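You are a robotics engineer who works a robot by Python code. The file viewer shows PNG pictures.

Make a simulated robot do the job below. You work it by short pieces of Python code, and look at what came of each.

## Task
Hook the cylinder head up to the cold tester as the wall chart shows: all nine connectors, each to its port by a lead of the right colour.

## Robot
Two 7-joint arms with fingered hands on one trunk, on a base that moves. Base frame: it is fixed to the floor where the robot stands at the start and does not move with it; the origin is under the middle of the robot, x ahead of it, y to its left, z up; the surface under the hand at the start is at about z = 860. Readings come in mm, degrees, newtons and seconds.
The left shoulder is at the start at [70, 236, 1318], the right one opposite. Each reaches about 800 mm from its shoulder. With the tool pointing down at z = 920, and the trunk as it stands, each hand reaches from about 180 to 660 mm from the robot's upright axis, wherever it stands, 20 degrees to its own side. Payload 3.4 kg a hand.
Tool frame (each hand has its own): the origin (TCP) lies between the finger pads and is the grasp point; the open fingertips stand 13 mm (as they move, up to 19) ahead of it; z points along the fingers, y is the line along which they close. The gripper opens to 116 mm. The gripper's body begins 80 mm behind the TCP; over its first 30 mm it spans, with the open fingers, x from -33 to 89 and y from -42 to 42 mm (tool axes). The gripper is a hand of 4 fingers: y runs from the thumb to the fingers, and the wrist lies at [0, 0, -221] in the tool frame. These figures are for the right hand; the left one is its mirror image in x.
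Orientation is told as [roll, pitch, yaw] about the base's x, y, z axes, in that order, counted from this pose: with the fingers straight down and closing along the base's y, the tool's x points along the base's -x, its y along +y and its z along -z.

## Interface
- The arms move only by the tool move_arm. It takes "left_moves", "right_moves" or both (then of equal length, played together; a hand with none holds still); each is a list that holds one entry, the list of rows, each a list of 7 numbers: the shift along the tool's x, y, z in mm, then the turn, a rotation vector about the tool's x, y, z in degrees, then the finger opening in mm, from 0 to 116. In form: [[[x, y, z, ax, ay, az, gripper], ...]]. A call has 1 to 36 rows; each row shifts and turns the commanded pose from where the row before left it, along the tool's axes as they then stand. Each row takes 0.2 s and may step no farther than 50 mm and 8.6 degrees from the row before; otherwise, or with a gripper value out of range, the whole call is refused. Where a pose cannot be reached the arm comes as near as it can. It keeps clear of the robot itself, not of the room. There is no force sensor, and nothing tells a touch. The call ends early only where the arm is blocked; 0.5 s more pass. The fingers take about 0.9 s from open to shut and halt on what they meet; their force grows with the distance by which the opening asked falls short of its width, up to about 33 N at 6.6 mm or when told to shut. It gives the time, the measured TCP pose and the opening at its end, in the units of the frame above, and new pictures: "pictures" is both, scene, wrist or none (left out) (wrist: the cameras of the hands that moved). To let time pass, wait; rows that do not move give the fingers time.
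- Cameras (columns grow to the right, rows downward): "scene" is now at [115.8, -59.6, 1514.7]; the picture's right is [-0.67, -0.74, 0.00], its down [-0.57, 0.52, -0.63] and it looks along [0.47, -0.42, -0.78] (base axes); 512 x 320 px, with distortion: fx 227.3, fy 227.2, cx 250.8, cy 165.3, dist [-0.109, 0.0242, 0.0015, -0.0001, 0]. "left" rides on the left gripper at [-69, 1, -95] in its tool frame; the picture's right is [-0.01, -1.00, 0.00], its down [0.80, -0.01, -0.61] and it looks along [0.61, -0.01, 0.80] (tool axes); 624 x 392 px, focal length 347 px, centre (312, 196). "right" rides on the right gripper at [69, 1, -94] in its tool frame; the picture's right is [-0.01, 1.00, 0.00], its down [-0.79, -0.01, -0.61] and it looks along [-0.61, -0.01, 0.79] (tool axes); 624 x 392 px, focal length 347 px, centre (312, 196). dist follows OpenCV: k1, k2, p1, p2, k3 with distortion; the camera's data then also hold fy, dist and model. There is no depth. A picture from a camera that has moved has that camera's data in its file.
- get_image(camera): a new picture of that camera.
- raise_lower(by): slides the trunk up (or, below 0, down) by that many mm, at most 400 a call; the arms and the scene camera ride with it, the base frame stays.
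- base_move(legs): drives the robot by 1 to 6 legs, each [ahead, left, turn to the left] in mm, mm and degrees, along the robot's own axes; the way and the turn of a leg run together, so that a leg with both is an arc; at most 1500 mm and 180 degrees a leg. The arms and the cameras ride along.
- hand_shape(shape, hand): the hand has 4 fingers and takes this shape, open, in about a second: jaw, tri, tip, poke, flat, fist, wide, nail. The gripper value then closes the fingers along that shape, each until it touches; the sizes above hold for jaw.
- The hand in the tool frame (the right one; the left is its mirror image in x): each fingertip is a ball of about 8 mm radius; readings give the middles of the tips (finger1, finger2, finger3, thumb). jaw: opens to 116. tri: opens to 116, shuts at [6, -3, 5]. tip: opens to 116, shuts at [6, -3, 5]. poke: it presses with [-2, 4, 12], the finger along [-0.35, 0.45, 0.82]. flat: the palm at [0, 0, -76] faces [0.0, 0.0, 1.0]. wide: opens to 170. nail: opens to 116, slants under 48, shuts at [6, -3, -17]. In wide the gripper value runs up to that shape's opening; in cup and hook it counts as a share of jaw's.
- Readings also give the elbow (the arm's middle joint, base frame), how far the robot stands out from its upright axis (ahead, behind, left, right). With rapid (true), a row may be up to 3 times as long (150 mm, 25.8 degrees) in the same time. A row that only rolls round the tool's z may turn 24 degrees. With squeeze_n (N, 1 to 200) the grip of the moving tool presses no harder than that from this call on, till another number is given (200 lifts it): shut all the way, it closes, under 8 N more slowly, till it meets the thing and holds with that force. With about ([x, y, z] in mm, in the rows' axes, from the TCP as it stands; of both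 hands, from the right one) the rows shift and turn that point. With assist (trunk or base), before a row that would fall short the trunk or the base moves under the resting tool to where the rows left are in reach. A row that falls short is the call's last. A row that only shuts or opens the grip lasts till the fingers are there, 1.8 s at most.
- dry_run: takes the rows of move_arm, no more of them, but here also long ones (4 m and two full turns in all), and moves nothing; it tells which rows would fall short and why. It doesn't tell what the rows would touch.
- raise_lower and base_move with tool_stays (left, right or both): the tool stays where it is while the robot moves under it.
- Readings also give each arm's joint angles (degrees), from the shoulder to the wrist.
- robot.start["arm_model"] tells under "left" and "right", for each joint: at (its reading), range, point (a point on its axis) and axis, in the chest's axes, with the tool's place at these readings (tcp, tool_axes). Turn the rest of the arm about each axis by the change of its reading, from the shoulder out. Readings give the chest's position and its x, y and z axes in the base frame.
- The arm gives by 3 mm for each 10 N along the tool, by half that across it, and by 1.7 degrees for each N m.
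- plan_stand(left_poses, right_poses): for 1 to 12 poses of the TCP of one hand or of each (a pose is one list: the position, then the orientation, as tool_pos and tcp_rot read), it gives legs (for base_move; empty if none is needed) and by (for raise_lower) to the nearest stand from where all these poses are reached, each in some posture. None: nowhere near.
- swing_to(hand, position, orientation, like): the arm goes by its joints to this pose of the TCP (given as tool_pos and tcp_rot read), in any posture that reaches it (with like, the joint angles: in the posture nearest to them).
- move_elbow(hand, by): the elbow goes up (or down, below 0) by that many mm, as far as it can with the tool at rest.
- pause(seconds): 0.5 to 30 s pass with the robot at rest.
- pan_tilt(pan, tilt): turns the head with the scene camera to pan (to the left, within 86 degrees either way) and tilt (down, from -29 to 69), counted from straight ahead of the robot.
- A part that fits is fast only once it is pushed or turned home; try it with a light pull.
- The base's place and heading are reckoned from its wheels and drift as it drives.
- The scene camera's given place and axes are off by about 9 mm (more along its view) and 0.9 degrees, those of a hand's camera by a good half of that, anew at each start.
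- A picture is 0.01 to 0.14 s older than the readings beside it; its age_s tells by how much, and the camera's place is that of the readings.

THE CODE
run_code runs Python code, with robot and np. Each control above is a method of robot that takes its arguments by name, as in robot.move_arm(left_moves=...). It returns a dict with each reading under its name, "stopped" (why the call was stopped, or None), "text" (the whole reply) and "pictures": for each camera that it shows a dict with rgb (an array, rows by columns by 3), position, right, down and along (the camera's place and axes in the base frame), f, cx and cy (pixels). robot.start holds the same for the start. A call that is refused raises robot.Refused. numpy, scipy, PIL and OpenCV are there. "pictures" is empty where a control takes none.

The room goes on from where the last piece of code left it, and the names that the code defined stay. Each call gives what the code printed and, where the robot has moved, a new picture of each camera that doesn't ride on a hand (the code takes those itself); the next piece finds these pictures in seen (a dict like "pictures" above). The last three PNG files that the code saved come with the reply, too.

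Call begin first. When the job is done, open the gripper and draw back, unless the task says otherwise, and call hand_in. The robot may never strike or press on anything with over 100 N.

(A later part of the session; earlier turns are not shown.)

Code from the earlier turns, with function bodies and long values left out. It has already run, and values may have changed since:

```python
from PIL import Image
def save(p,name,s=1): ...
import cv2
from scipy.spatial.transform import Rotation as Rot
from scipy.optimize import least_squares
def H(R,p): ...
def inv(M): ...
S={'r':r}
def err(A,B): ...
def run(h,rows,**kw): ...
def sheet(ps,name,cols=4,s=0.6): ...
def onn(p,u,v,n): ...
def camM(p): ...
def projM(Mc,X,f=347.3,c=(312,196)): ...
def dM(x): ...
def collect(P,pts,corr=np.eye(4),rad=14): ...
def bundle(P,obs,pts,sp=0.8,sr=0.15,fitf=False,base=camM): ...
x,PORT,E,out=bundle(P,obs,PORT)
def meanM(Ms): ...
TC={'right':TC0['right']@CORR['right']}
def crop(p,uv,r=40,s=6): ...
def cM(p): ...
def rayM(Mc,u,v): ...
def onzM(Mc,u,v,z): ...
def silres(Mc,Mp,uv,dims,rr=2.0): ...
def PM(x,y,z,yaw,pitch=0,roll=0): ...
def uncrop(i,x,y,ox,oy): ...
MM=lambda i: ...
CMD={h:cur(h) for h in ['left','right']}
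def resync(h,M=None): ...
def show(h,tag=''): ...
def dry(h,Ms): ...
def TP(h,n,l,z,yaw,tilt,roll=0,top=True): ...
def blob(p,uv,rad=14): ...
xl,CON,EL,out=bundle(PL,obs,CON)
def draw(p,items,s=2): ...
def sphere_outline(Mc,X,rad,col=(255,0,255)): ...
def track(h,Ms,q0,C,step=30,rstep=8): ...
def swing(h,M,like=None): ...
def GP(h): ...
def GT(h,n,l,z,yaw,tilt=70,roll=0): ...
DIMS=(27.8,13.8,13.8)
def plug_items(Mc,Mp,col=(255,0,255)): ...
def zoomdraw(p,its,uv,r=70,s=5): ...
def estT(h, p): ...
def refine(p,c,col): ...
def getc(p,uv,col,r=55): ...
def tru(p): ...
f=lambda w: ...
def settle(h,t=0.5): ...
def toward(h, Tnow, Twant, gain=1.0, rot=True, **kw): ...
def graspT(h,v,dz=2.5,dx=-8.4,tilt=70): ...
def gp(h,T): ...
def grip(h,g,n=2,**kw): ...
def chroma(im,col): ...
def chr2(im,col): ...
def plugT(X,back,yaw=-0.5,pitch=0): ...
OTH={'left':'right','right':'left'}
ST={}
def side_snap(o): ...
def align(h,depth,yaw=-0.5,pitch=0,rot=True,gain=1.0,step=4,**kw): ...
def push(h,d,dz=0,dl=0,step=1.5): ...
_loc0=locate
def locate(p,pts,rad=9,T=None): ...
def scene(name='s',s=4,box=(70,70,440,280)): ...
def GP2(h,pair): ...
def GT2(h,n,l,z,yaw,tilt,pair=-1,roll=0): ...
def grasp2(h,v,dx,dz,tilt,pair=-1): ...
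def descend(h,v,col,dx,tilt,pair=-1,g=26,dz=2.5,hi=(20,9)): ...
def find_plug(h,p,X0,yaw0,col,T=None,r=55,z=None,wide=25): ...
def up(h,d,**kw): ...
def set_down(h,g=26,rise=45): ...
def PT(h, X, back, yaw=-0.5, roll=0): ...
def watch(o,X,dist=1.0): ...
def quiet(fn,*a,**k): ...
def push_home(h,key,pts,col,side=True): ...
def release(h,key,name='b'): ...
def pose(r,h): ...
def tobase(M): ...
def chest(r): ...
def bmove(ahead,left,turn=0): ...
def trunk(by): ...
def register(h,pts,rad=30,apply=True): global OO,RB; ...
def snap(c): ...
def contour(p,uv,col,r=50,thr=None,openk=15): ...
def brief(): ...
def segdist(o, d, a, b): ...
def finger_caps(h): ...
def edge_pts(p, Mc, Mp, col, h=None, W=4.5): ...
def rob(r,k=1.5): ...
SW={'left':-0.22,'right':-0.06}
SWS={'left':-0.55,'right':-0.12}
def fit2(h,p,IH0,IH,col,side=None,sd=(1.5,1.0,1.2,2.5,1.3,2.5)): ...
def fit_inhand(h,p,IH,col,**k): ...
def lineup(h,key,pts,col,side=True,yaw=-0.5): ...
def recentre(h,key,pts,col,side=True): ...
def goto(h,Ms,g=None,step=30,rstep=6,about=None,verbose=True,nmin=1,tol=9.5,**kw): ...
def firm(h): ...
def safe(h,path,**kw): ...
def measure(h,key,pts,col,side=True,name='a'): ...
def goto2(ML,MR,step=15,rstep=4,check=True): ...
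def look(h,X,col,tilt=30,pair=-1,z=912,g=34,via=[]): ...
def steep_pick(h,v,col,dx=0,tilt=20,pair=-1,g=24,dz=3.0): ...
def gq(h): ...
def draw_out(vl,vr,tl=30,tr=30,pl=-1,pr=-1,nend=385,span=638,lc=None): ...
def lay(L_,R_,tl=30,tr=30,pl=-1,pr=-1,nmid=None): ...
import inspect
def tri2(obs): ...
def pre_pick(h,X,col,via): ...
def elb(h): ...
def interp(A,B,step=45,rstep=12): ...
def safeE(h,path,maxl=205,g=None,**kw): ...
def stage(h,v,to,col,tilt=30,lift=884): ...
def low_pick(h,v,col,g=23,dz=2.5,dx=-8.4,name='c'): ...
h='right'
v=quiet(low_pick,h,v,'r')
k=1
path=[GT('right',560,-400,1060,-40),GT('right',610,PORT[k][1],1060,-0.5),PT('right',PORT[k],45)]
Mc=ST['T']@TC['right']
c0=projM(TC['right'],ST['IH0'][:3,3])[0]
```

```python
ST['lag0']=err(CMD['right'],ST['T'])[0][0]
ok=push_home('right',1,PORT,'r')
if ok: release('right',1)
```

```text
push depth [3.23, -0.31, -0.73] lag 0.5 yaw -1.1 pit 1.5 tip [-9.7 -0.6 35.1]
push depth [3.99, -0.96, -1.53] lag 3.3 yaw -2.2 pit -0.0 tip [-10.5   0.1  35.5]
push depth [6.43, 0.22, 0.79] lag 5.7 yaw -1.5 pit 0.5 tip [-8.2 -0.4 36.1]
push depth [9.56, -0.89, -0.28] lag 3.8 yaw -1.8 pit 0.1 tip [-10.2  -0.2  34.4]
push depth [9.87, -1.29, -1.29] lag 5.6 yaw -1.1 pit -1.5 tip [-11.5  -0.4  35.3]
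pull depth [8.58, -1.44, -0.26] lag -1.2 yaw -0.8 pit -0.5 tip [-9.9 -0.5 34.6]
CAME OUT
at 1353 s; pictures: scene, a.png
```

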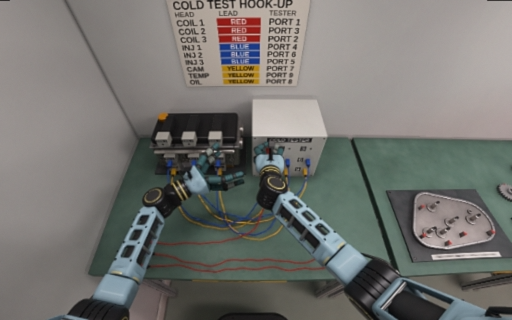

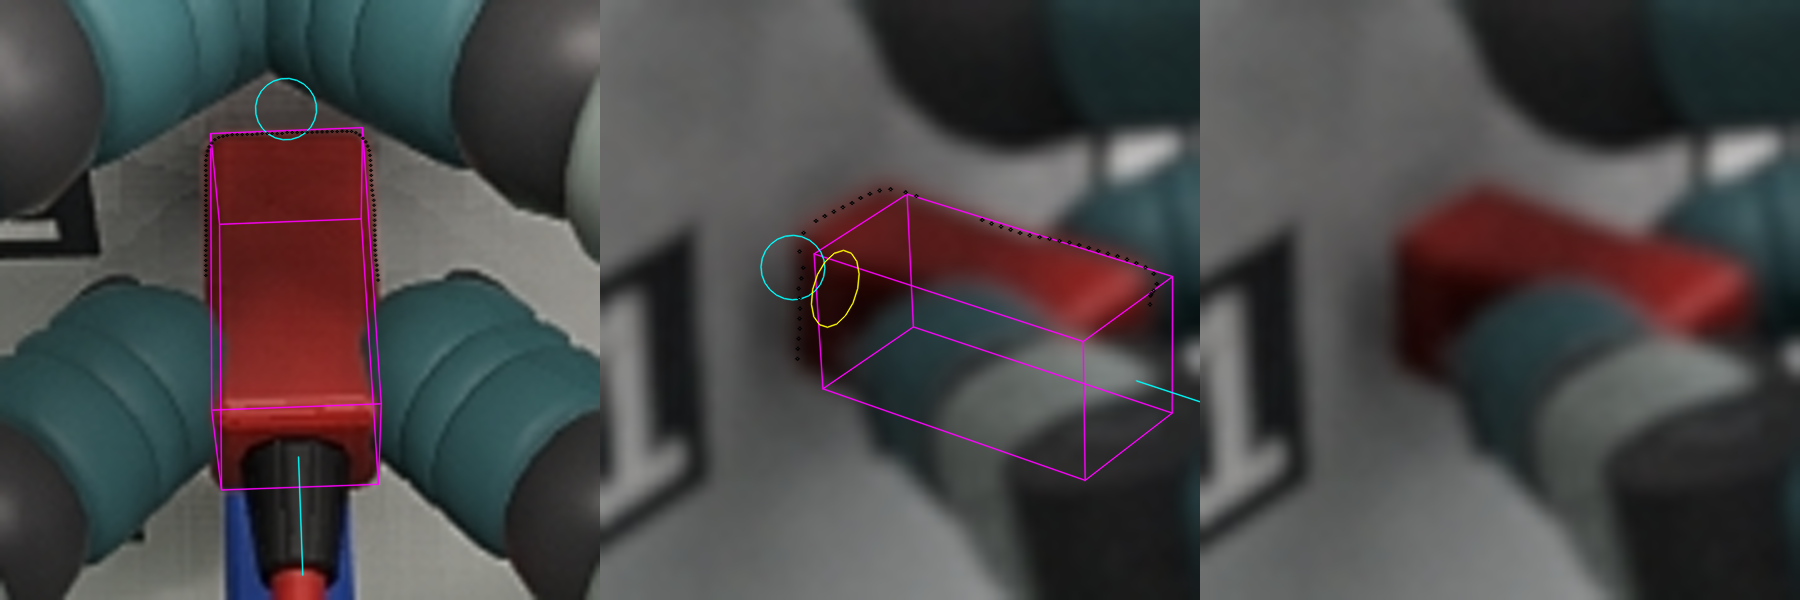

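```python
def fit3(h,p,IH0,IH,col,pl,Ml,T,sdT,sd=(1.5,1.0,1.2,2.5,1.3,2.5)):
    piv=inv(IH0)@np.r_[GP(h),1];mk=lambda w:IH0@H(np.eye(3),piv[:3])@dM(w[:6])@H(np.eye(3),-piv[:3])
    Tw=lambda w:H(np.eye(3),w[8:11])@T
    M=IH;w=np.r_[np.zeros(6),SW[h],SWS[OTH[h]],0,0,0];cl=np.zeros((0,2))
    for it in range(3):
        c=edge_pts(p,TC[h],M,col,h,4.5 if it==0 else 2.5)
        cl=edge_pts(pl,inv(Tw(w))@Ml,M,col,h,(4.5,3.0,2.0)[it])
        def f(w):
            o=[w[:6]/np.array(sd),[(w[6]-SW[h])/0.1,(w[7]-SWS[OTH[h]])/0.15],w[8:11]/sdT]
            if len(c): o.append(rob((silres(TC[h],mk(w),c,DIMS)-w[6])/0.25)*0.6)
            if len(cl): o.append(rob((silres(inv(Tw(w))@Ml,mk(w),cl,DIMS)-w[7])/0.3)*0.7)
            return np.concatenate(o)
        w=least_squares(f,w,jac='3-point').x;M=mk(w)
    ST['nfit']=(len(c),len(cl));ST['w']=w
    return M,c,cl,Tw(w)
measure_old=measure
def measure(h,key,pts,col,side=True,name='a'):
    p=settle(h);T,ob=locate(p,pts);ST['nloc']=len(ob)
    pl=side_snap(OTH[h]);dep=((T@ST['IH'])@[24,0,0,1])[0]-pts[key][0]
    have=ST.get('scorr',(None,))[0]==key
    if dep<-2.2:
        TL,obl=_loc0(pl,{k:v for k,v in pts.items() if k not in ST['used']},7)
        if key in [o[0] for o in obl]: ST['scorr']=(key,TL@inv(pl['T']));ST['TLfix']=(key,TL.copy())
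        elif ST.get('TLfix',(None,))[0]==key: TL=ST['TLfix'][1]
    elif ST.get('TLfix',(None,))[0]==key: TL=ST['TLfix'][1]
    elif have: TL=ST['scorr'][1]@pl['T']
    else: TL,obl=locate(pl,pts,rad=7)
    Ml=TL@TC[OTH[h]]
    sdT=np.array([1.3,0.6,1.3]) if len(ob)==0 else np.array([0.8,0.3,0.8])
    IH,c,cl,T2=fit3(h,p,ST['IH0'],ST['IH'],col,pl,Ml,T,sdT);ST['IH']=IH;T=T2
    W=T@IH;tip=(W@[24,0,0,1])[:3];d=tip-pts[key]
    yaw=np.degrees(np.arctan2(W[1,0],W[0,0]));pit=np.degrees(np.arcsin(W[2,0]))
    print('>> tip-hole',d.round(2).tolist(),'yaw',round(yaw,1),'pitch up',round(pit,1),'cmd err',err(CMD[h],T)[0],'n',ST['nfit'],len(ob),'w',ST['w'][:6],ST['w'][8:])
    ims=[zoomdraw(p,plug_items(TC[h],IH)+[('c',q,0.2,(0,0,0)) for q in c],projM(TC[h],ST['IH0'][:3,3])[0],60,5)]
    tt=np.linspace(0,2*np.pi,17);u=projM(Ml,pts[key]+3.3*np.c_[np.zeros(17),np.cos(tt),np.sin(tt)]);uv=projM(Ml,(W@[10,0,0,1])[:3])[0]
    ims.append(zoomdraw(pl,plug_items(Ml,W)+[('c',q,0.15,(0,0,0)) for q in cl]+[('l',a,b,(255,255,0)) for a,b in zip(u[:-1],u[1:])],uv,30,10))
    ims.append(crop(pl,uv,30,10));ST['pl']=pl;ST['uv']=uv
    sheet(ims,name,len(ims),1)
    ST.update(T=T,W=W,d=d,yaw=yaw,pit=pit,p=p);return d
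h='right'
d=measure(h,1,PORT,'r');uv0=ST['uv'];ims=[crop(ST['pl'],uv0,30,8)]
quiet(push,h,5.0);d=measure(h,1,PORT,'r');ims.append(crop(ST['pl'],uv0,30,8))
quiet(push,h,-7.0);d=measure(h,1,PORT,'r');ims.append(crop(ST['pl'],uv0,30,8))
quiet(push,h,1.8)
sheet(ims,'b',3,1)
```

```text
>> tip-hole [10.87, -0.94, 1.11] yaw -0.5 pitch up 0.5 cmd err [ 0.7 -1.4  2.6] n (88, 59) 0 w [-1.   0.5  0.2  1.8  0.9  1.3] [1.7 0.1 2. ]
>> tip-hole [11.27, -0.65, -0.19] yaw 0.4 pitch up 0.5 cmd err [-3.6 -1.5  2. ] n (87, 57) 0 w [-1.1  0.4 -0.5  3.1  0.7  2. ] [1.8 0.3 1.1]
>> tip-hole [9.8, -1.28, 0.62] yaw -0.4 pitch up 0.2 cmd err [ 1.3 -1.9  2.6] n (88, 59) 0 w [-0.7  0.6 -0.1  1.5  1.4  1.4] [1.2 0.2 1. ]
at 1358 s; pictures: scene, a.png, b.png
```

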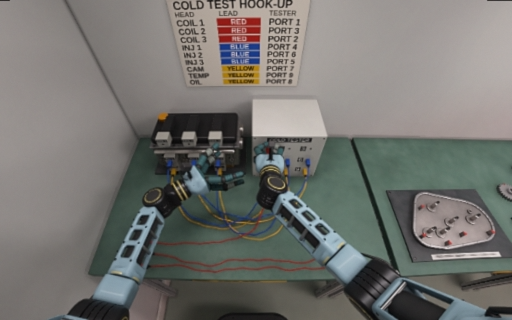

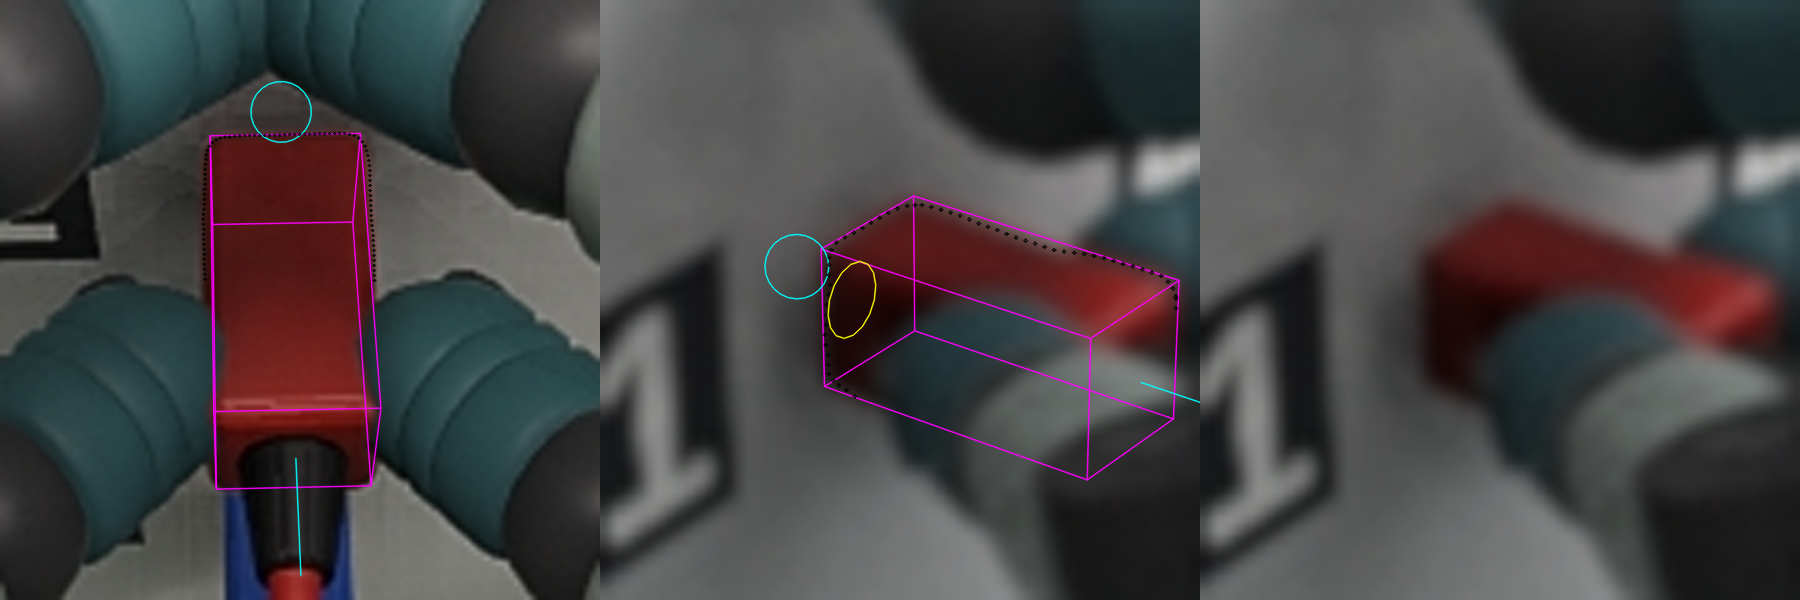

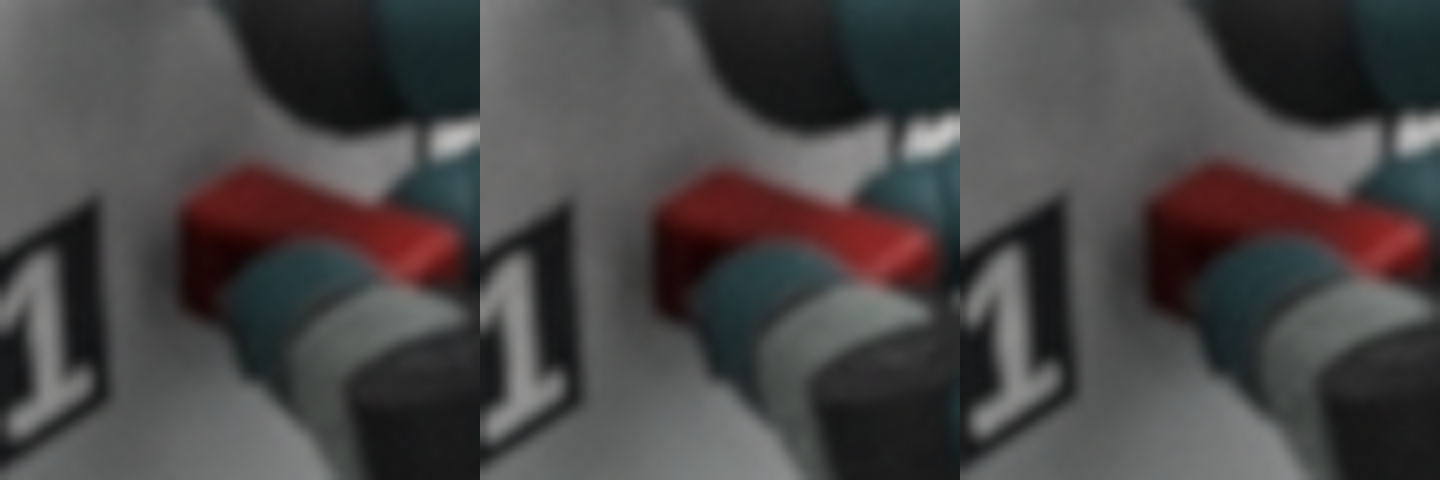

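```python
release('right',1)
def track_label(pl,TL,key,pts,o):
    ref=ST['TLfix'][2];Ml=TL@TC[o]
    X=pts[key]+([0,24,0] if pts is PORT else [0,-4,16]);uv=projM(Ml,X)[0];u,v=int(round(uv[0])),int(round(uv[1]))
    g=lambda q:cv2.GaussianBlur(np.log(q['rgb'].astype(np.float32).mean(2)+15),(0,0),0.8)
    A,B=g(ref),g(pl);rx,ry=(9,16) if pts is PORT else (10,7)
    tpl=cv2.resize(A[v-ry:v+ry,u-rx:u+rx],None,fx=8,fy=8,interpolation=cv2.INTER_CUBIC)
    win=cv2.resize(B[v-ry-4:v+ry+4,u-rx-4:u+rx+4],None,fx=8,fy=8,interpolation=cv2.INTER_CUBIC)
    _,sc,_,loc=cv2.minMaxLoc(cv2.matchTemplate(win,tpl,cv2.TM_CCOEFF_NORMED));sh=np.array(loc)/8-4
    ST['lab']=(sh.round(2).tolist(),round(sc,2))
    if sc<0.8: return TL
    dist=(X-Ml[:3,3])@Ml[:3,2]
    return H(np.eye(3),-(Ml[:3,0]*sh[0]+Ml[:3,1]*sh[1])*dist/347.3)@TL
src=inspect.getsource(measure)
src=src.replace("ST['TLfix']=(key,TL.copy())","ST['TLfix']=(key,TL.copy(),pl);ST['lab']=None").replace("TL=ST['TLfix'][1]","TL=track_label(pl,ST['TLfix'][1],key,pts,OTH[h])").replace("ST['w'][8:])","ST['w'][8:],ST.get('lab'))")
exec(src)
safe('right',[TP('right',630,-330,1130,0,85),TP('right',620,-480,1165,-5,88)],g=116)
safe('left',[TP('left',600,-60,1140,-30,92),TP('left',600,-40,1150,10,88)])
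trunk(-95)
scene('c',4,(70,110,440,290))
h='left'
safe(h,[TP('left',540,40,1040,45,78),GT2('left',470,100,960,78,45),GT2('left',455,95,930,80,30)],g=50)
p=settle(h);save(p,'a',1.5)
```

```text
right at [ 618.  -482.4 1164.8] err [-2.  -2.4 -0.2] [-0.1 -0.1 -0.1] q [-4, 36, -26, 112, 124, 38, -4] elb [ 137. -617. 1192.] w 115.5
 left at [ 600.2  -39.1 1149.7] err [ 0.2  0.9 -0.3] [ 0.1 -0.2 -0.1] q [-10, 14, -24, 111, 109, 38, -12] elb [ 109.   61. 1155.] w 115.8
chest [  57.  -232.  1327.6]
 left at [458.7 107.5 942.5] err [ 1.2 -1.8 -0.5] [ 0.  -0.4  0. ] q [-2, -11, 6, 114, 140, 97, -27] elb [ 146.  -43. 1056.] w 49.7
at 1375 s; pictures: scene, b.png, c.png, a.png
```

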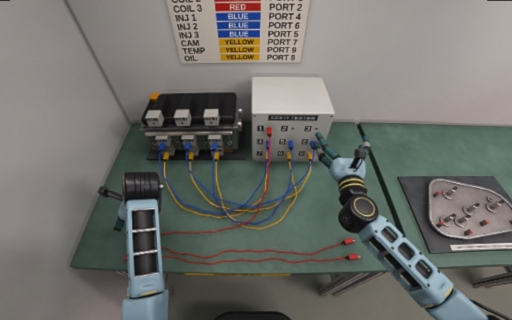

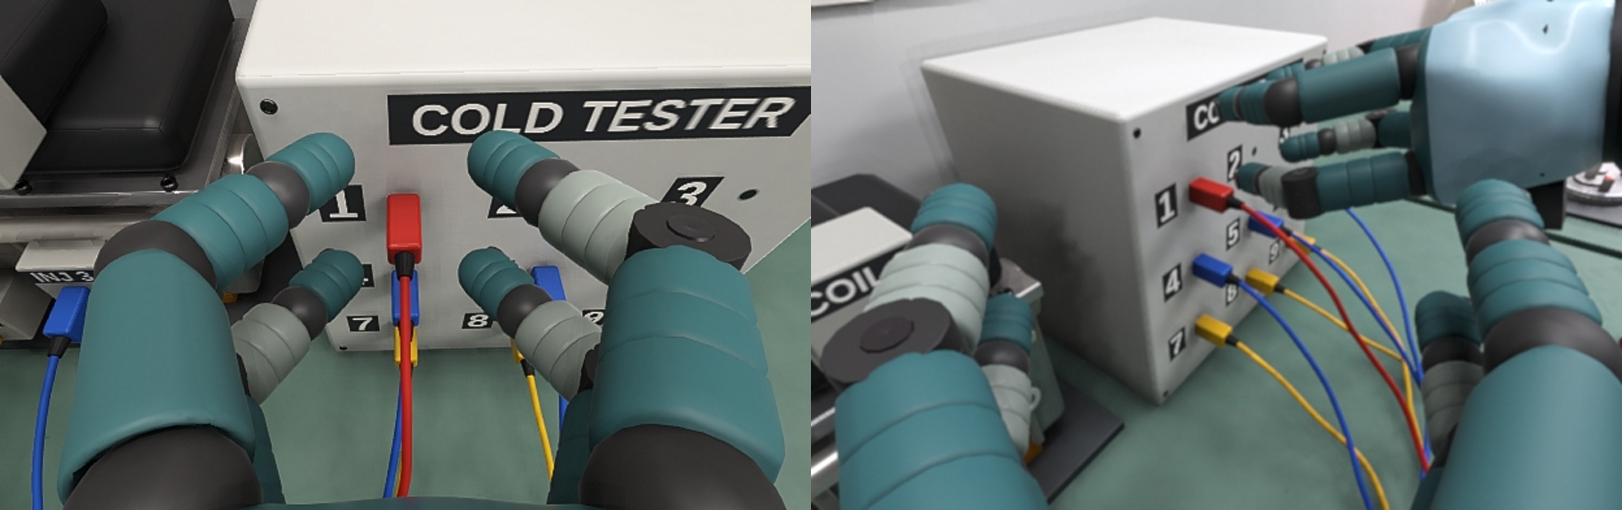

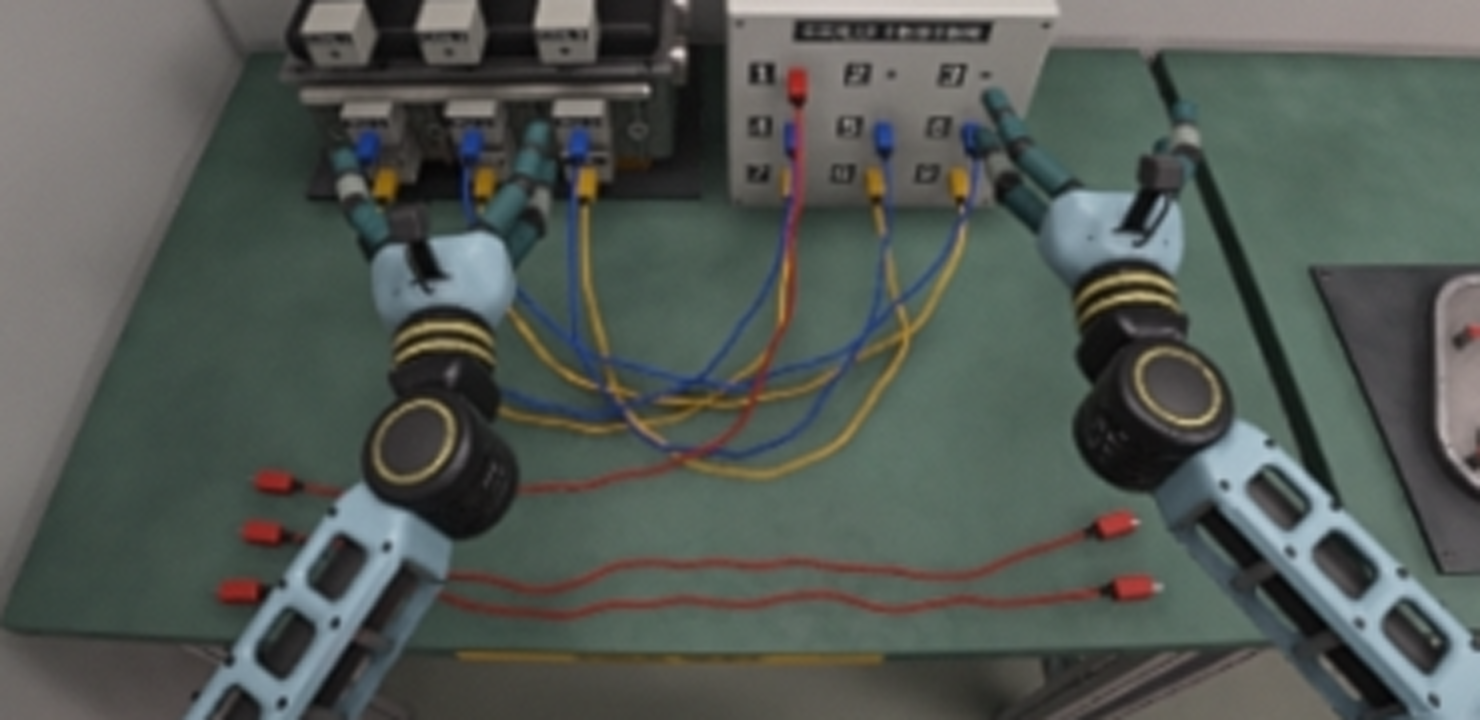

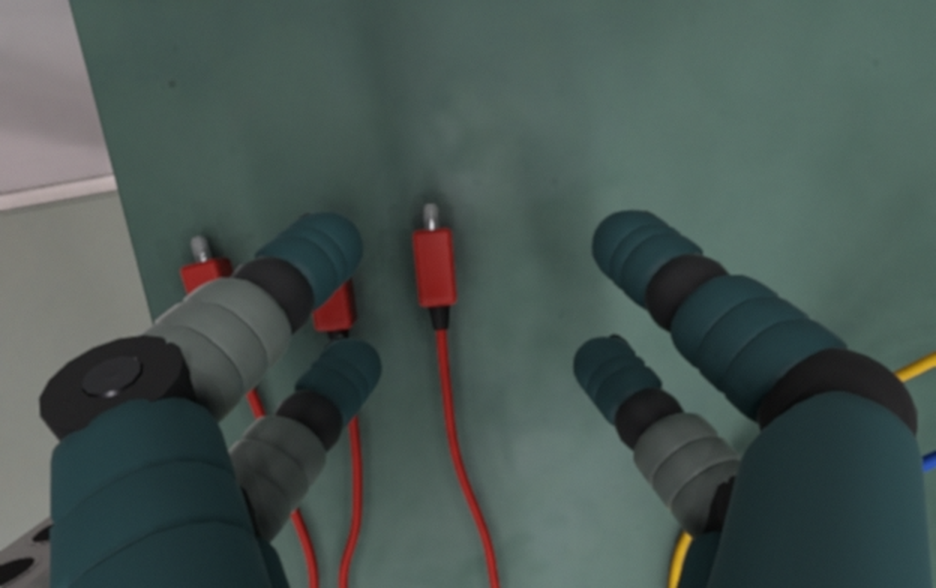

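```python
v,im=find_plug(h,p,(445,117),83,'r')
assert abs(v[0]-445)<10
safe(h,[grasp2(h,v,0,42,30)],g=30)
v,p2=stage(h,v,(505,128,68),'r')
v,p,im=pre_pick(h,(v[0],v[1],v[3]),'r',[])
v=quiet(low_pick,h,v,'r');brief();print(S['log'][-220:])
safe('left',[GT('left',502,118,935,68)],step=15)
trunk(102)
k='C1'
safeE('left',[GT('left',570,100,1075,30),GT('left',610,CON[k][1],1075,2),PT('left',CON[k],45,-0.3)],maxl=210)
print(dry('left',[PT('left',CON[k],-18,-0.3)]))
print(dry('right',[TP('right',595,-340,1160,35,95),TP('right',595,-120,1140,50,93),watch('right',CON[k])]))
```

```text
plug [445.6, 117.75, 867.0, 84.2] swell -0.06 med res 0.04 n 133 outl 0
 left at [447.  129.9 921.8] err [-0.1 -2.2 -0.2] [-0. -0. -0.] q [-3, -10, 9, 111, 142, 95, -23] elb [ 143.  -37. 1057.] w 27.7
['left over [-0.   0.3 -1. ]'] [[-19.1, 5.1, 4.0], [19.4, 11.3, 4.5], [18.9, -12.1, 5.1], [-18.9, -4.1, 2.0]]
plug [504.46, 129.22, 867.0, 69.35] swell 0.03 med res 0.05 n 137 outl 14
 left at [501.4 120.4 929.7] err [-0.8 -2.7 -1.9] [-0.1  0.   0.2] q [-5, -4, -10, 91, 105, 79, 0] elb [ 134.  -19. 1054.] w 31.3
plug [504.17, 128.72, 867.0, 68.89] swell -0.02 med res 0.05 n 143 outl 10
left over [-0.8  0.8 -0.9]
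left over [-0.  -0.3  0.6]
 left at [501.8 122.9 887.6] err [ 0.6 -2.1 -1.5] [-0.3  0.1  0.5] q [-3, -3, -10, 81, 105, 77, 8] elb [ 144.  -13. 1054.] w 22.4
IH0 [18.   0.4 13.3] pinch in plug [-8.1 -0.4  1.9]
], [-19.1, -9.7, 4.2]]
grip 1 3.3 [[-18.4, 5.1, 3.4], [19.2, 12.7, 4.5], [19.4, -10.6, 4.8], [-18.7, -4.0, 2.1]]
inhand d [-0.02, 0.92, 0.66, -0.3, -0.16, 0.41, -0.14, -0.12] main 43 0.04 side 0 9.0 tip [ 9.   1.5 35.5]

 left at [501.7 116.6 951.1] err [-1.  -3.1 -3.5] [-0.4 -0.1 -0.1] q [-7, -4, -10, 97, 105, 79, -5] elb [ 126.  -20. 1053.] w 3.5
chest [  58.2 -230.8 1431.2]
elbow l, j5, j6 [(0, 109, 72), (17, 115, 65), (42, 123, 58), (66, 133, 52), (100, 142, 45), (134, 152, 37), (167, 161, 30), (172, 159, 25)]
 left at [ 642.    73.6 1076.5] err [-1.2  0.1 -0.2] [ 0.  -0.1  0.4] q [-1, 40, -22, 99, 160, 26, -28] elb [ 154.  173. 1214.] w 3.5
every row is in reach
every row is in reach
at 1427 s; pictures: scene, c.png
```

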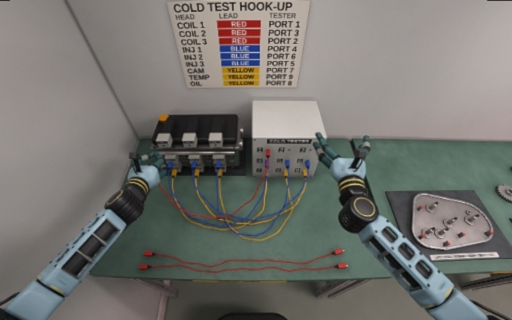

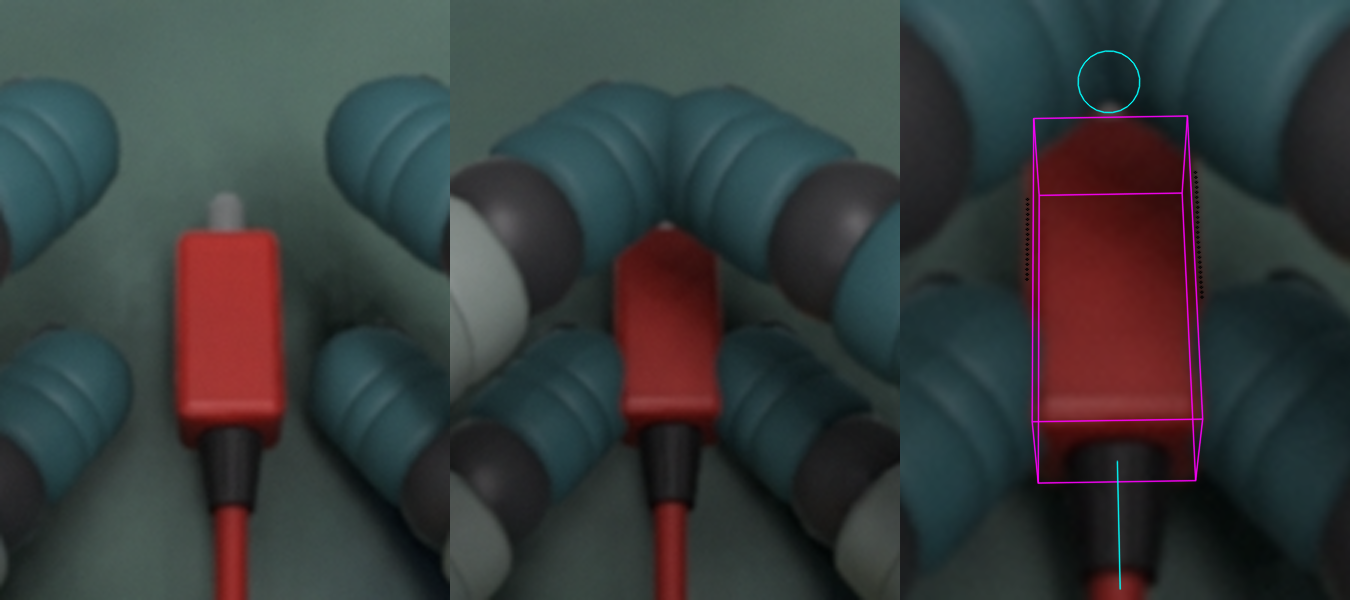

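```python
safe('right',[TP('right',595,-340,1160,35,95),TP('right',595,-120,1140,50,93),watch('right',CON[k])],g=116)
quiet(lineup,'left',k,CON,'r',yaw=-0.3);brief();print(elb('left'))
p=ST['p'];Mc=ST['T']@TC['left']
im=cv2.resize(p['rgb'],None,fx=2,fy=2,interpolation=cv2.INTER_CUBIC)
for X in [CON[k]+[0,20,22],CON[k]+[0,-20,22],CON['C2'],CON['I1']+[-14,7,7],CON['I1']+[-14,-7,7]]:
    uv=projM(Mc,X)[0]*2;cv2.circle(im,(int(round(uv[0])),int(round(uv[1]))),3,(0,255,0),1)
Image.fromarray(im).save('b.png')
```

```text
right at [ 603.5  -52.1 1117.7] err [-1.5  0.2  2.7] [ 0.1  0.2 -0.1] q [41, 5, -79, 61, 54, 20, 81] elb [ 309. -464. 1228.] w 115.5
>> tip-hole [-46.02, 2.42, -0.87] yaw 0.6 pitch up 0.6 cmd err [-1.   2.  -1.5] n (42, 68) 2 w [-0.   0.7  0.9 -0.3 -0.7  0.7] [-0.   0.   0.1] None
>> tip-hole [-11.7, -0.88, -1.02] yaw -0.5 pitch up 0.1 cmd err [-0.7  1.3 -1.9] n (43, 62) 1 w [-0.1  0.6  0.3 -0.1 -0.7  0.8] [-0.   0.   0.3] None
>> tip-hole [-2.87, 0.05, 2.23] yaw -0.2 pitch up 0.2 cmd err [ 0.3  1.2 -0.7] n (42, 60) 1 w [-0.9  0.7  1.3 -0.1 -0.9  0.7] [-0.2  0.1  0.5] ([-0.12, 0.0], 0.99)
>> tip-hole [-1.28, -0.11, -0.06] yaw -0.2 pitch up 0.1 cmd err [-0.4  1.1 -0.6] n (42, 61) 1 w [ 0.4  0.8  0.8 -0.1 -0.8  0.6] [0.1 0.  0.3] None
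 left at [ 687.1   73.  1076.8] err [ 0.2  0.7 -0.3] [-0.2 -0.1  0.6] q [12, 42, -32, 90, 162, 25, -24] elb [ 202.  174. 1226.] w 3.5
[ 199.3  173.4 1225.6]
at 1438 s; pictures: scene, a.png, b.png
```

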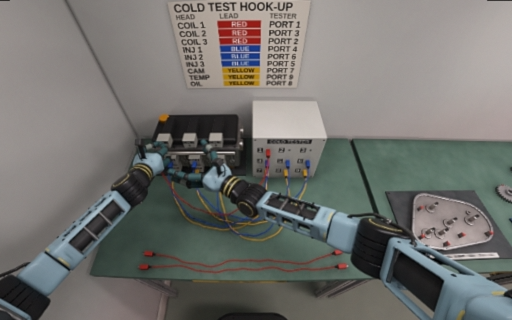

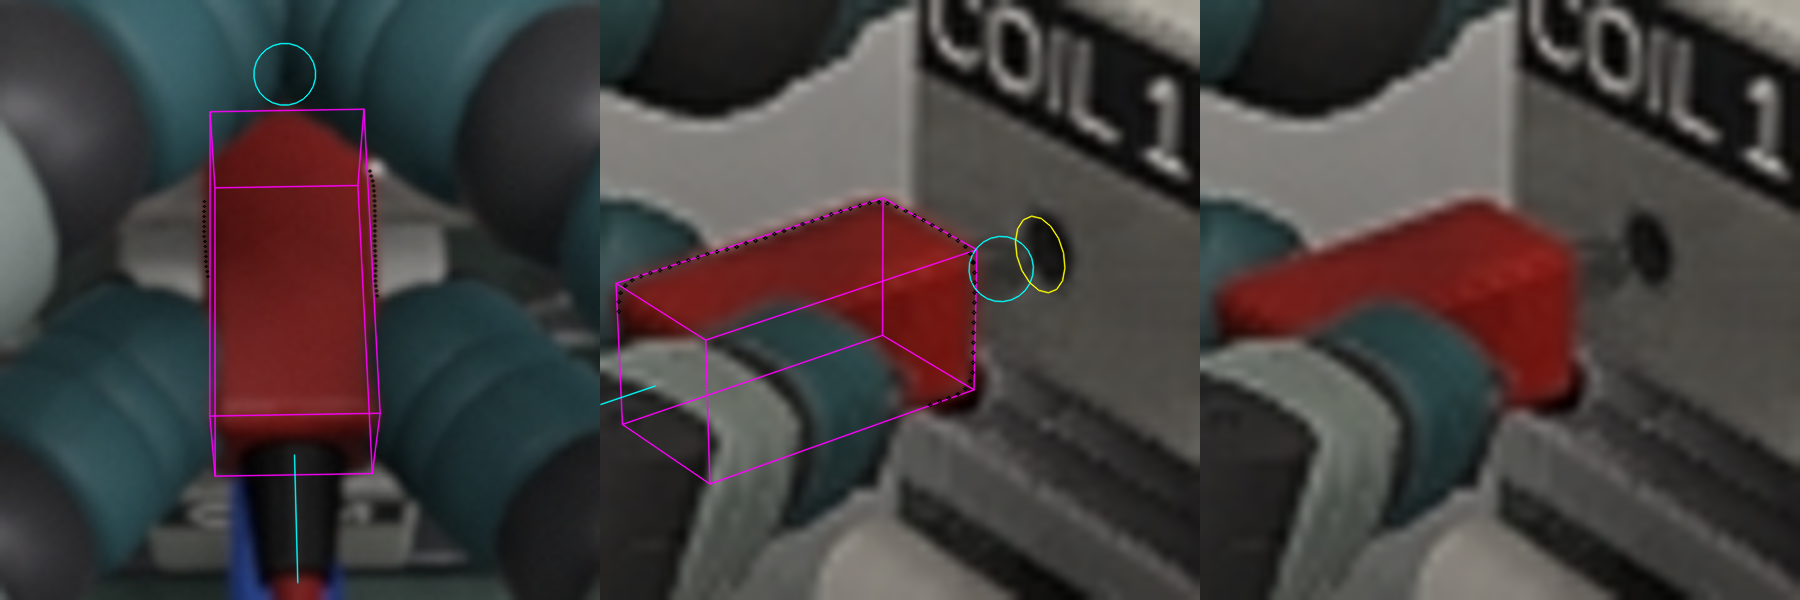

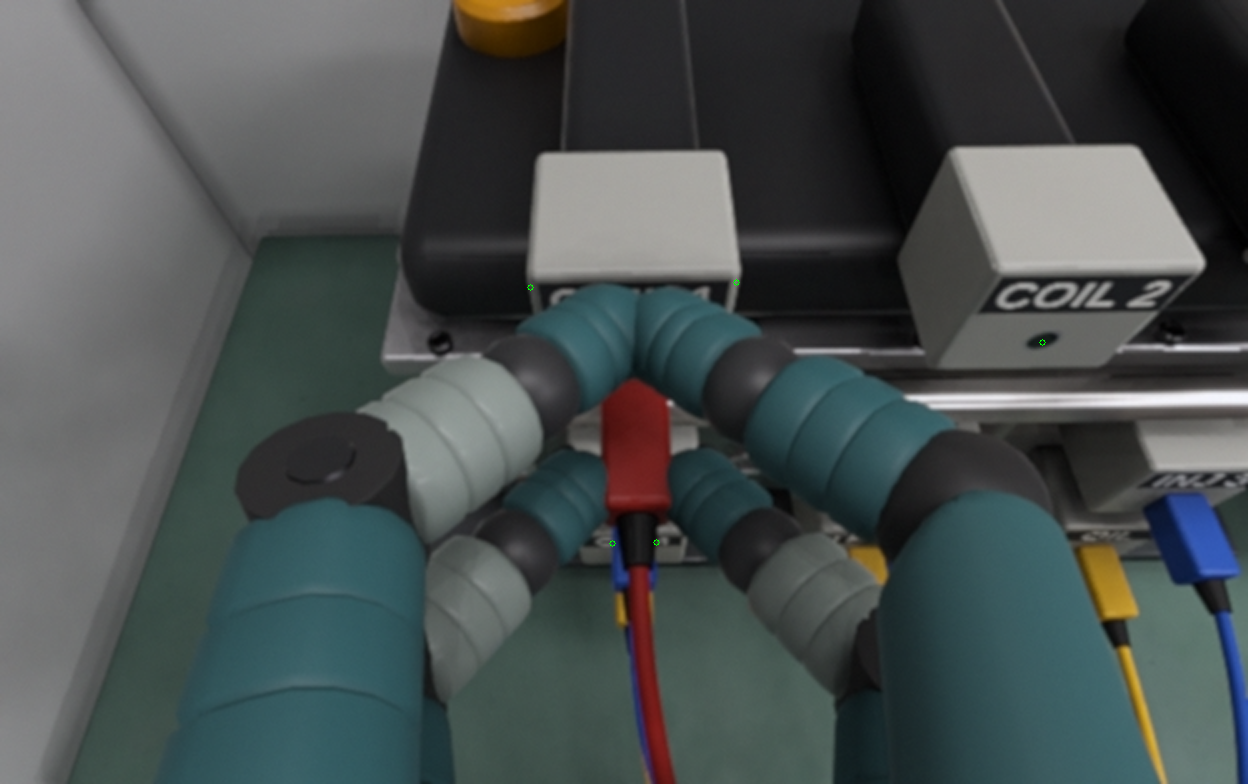

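```python
def release(h,key,name='b'):
    quiet(grip,h,28)
    A=CMD[h].copy();g=gp(h,A);s=1 if h=='left' else -1
    R=Rot.from_euler('z',4*s,degrees=True).as_matrix()@Rot.from_euler('y',-5,degrees=True).as_matrix()
    B=H(np.eye(3),[-35,0,30])@H(R,g-R@g)@A
    goto(h,[H(np.eye(3),[-9,0,3])@A,B],step=8,verbose=False)
    ST['used'].append(key);ST['skip']=None
    p=settle(h);q=snap(OTH[h]);sheet([p,q],name,2,1.3)
t=dry('left',[H(np.eye(3),[20,0,0])@CMD['left']]);print(t)
if 'every' in t:
    ok=push_home('left',k,CON,'r');show('left');print(ST.get('lab'))
    if ok: release('left',k);show('left')
```

```text
every row is in reach
push depth [3.69, -0.49, 0.1] lag 0.7 yaw 0.1 pit 0.6 tip [ 7.8  1.5 35. ]
push depth [5.63, 0.15, -0.06] lag 2.6 yaw 0.8 pit 0.2 tip [ 8.3  1.7 35.6]
push depth [6.77, -0.08, 0.18] lag 4.4 yaw 0.4 pit 0.0 tip [ 8.1  1.6 35. ]
push depth [10.96, -0.08, 0.35] lag 3.8 yaw 0.3 pit 0.7 tip [ 7.8  1.6 35. ]
push depth [11.1, -0.16, 0.26] lag 5.4 yaw 0.0 pit 0.4 tip [ 8.   1.4 35. ]
pull depth [11.09, 0.13, 0.14] lag -1.5 yaw 0.2 pit 1.1 tip [ 7.8  1.5 35.8]
HOME
 left at [ 699.4   72.6 1076.3] err [ 0.1  0.4 -0.8] [-0.2 -0.2  0.5] q [18, 43, -37, 87, 161, 25, -19] elb [ 213.  178. 1234.] w 3.3
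([-1.12, 0.25], 0.97)
 left at [ 662.4   73.6 1106.3] err [-0.2  1.5 -0.9] [-0.4 -0.   0.6] q [6, 44, -30, 100, 150, 32, -13] elb [ 180.  186. 1224.] w 28.9
at 1451 s; pictures: scene, a.png, b.png
```

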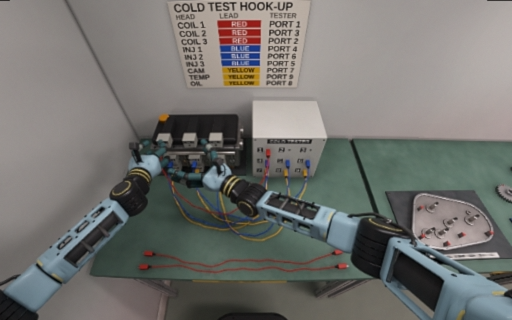

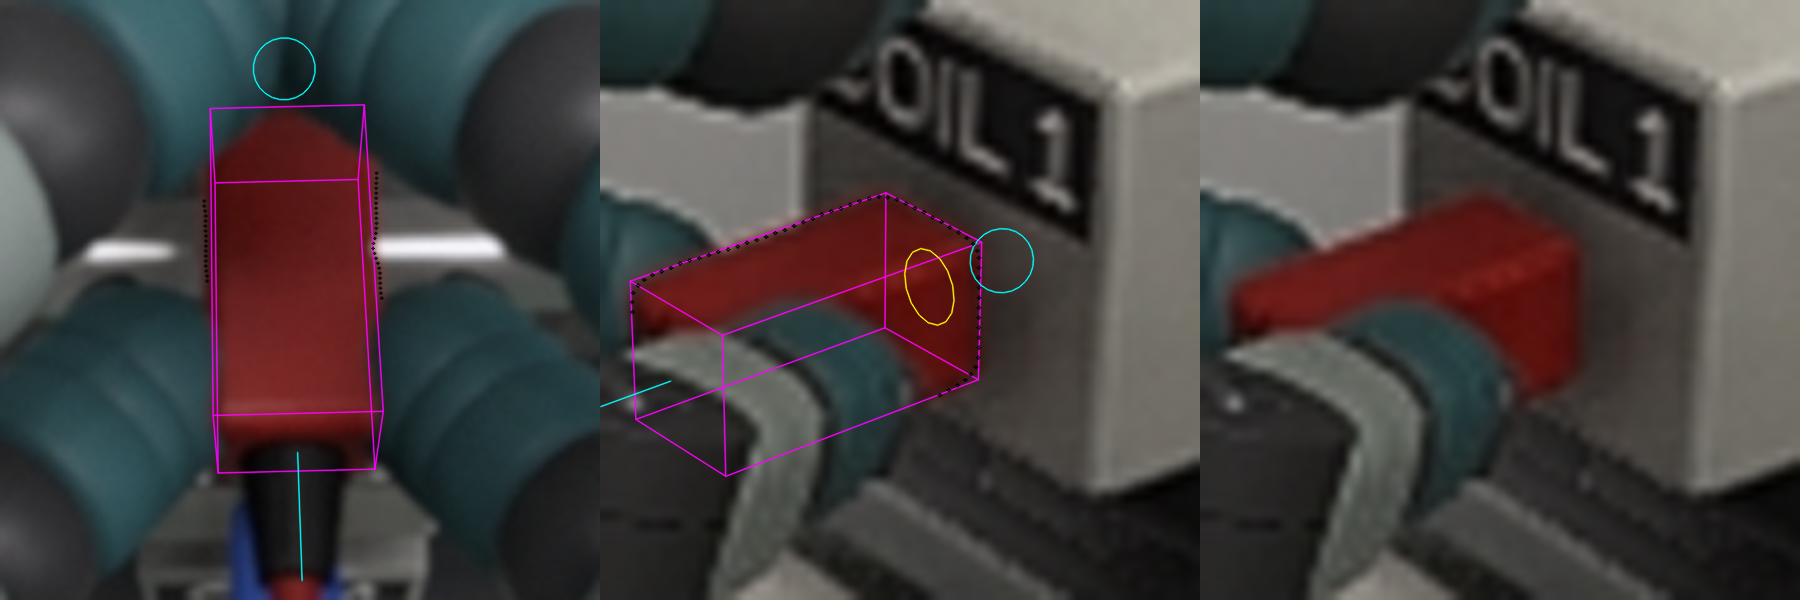

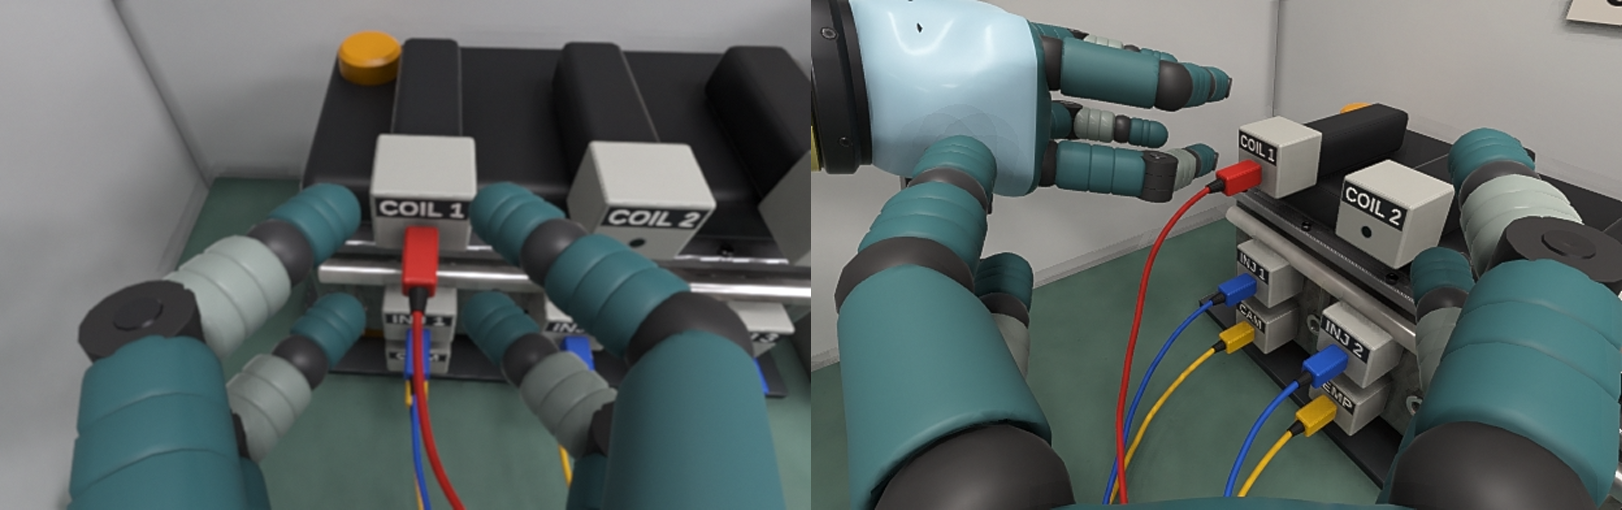

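```python
safe('right',[TP('right',595,-120,1150,50,93),TP('right',590,-340,1170,35,95),TP('right',580,-470,1170,-15,85)],g=50)
safeE('left',[TP('left',640,60,1130,10,83),TP('left',580,-10,1170,20,85)],maxl=215)
trunk(-102)
s=scene('c',4,(70,110,440,290))
h='right'
v,p,im=look(h,(410,-516,-78),'r',tilt=30,z=915,g=32,via=[TP('right',520,-490,1040,-45,78),GT2('right',430,-510,960,-78,45)])
assert abs(v[0]-410)<12
vR,p2=stage(h,v,(490,-492,-70),'r')
safe(h,[GT2(h,490,-492,960,-70,45),TP('right',540,-500,1050,-30,80)])
h='left'
v,p,im=look(h,(404,115,86),'r',tilt=30,z=915,g=32,via=[TP('left',510,50,1040,48,76),GT2('left',425,110,960,80,45)])
assert abs(v[0]-404)<12
vL,p3=stage(h,v,(470,122,72),'r')
sheet([p2,p3],'a',2,1.25)
```

```text
right at [ 577.  -470.  1172.3] err [-3.  -0.   2.3] [ 0.3  0.  -0. ] q [-5, 35, -34, 120, 124, 58, -8] elb [ 134. -611. 1196.] w 50.2
elbow l, j5, j6 [(149, 128, 37), (134, 126, 45), (112, 122, 52), (92, 117, 59)]
 left at [ 581.4   -9.8 1170.6] err [1.4 0.2 0.6] [-0.1  0.3  0.4] q [-6, 22, -31, 116, 117, 59, -14] elb [ 130.   93. 1170.] w 28.9
chest [  57.6 -232.6 1328.1]
 right at [ 412.  -529.5  928.4] err [-1.   0.6  0.4] [-0.2  0.   0. ] q [-14, -10, -4, 120, 139, 98, -20] elb [  91. -414. 1062.] w 31.8
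plug [408.16, -518.44, 867.0, -77.83] swell -0.06 med res 0.04 n 139 outl 0
['left over [-1.1  1.2 -0.6]', 'left over [-0.1  0.6 -0.4]'] [[19.1, 9.3, 3.7], [-19.4, 12.7, 5.2], [-19.4, -13.1, 4.4], [17.6, -11.0, 4.3]]
plug [490.19, -493.03, 867.0, -61.96] swell -0.03 med res 0.04 n 136 outl 0
 right at [ 537.4 -499.9 1050.1] err [-2.6  0.1  0.1] [-0.   0.3  0.1] q [-13, 21, -27, 121, 118, 66, -15] elb [  92. -554. 1069.] w 25.8
 left at [406.5 129.4 928.9] err [ 1.5 -0.1  0.9] [-0.2  0.   0.3] q [-11, -8, 7, 120, 144, 98, -21] elb [ 106.  -29. 1055.] w 33.7
plug [405.11, 114.76, 867.0, 85.78] swell -0.01 med res 0.06 n 142 outl 14
['left over [-0.6  1.5 -1.5]', 'left over [-0.1  1.  -0.7]'] [[-18.9, 4.3, 2.6], [19.5, 13.3, 5.0], [19.0, -11.1, 3.8], [-19.0, -6.9, 1.5]]
plug [468.96, 121.67, 867.0, 73.32] swell 0.02 med res 0.06 n 145 outl 7
at 1514 s; pictures: scene, c.png, a.png
```

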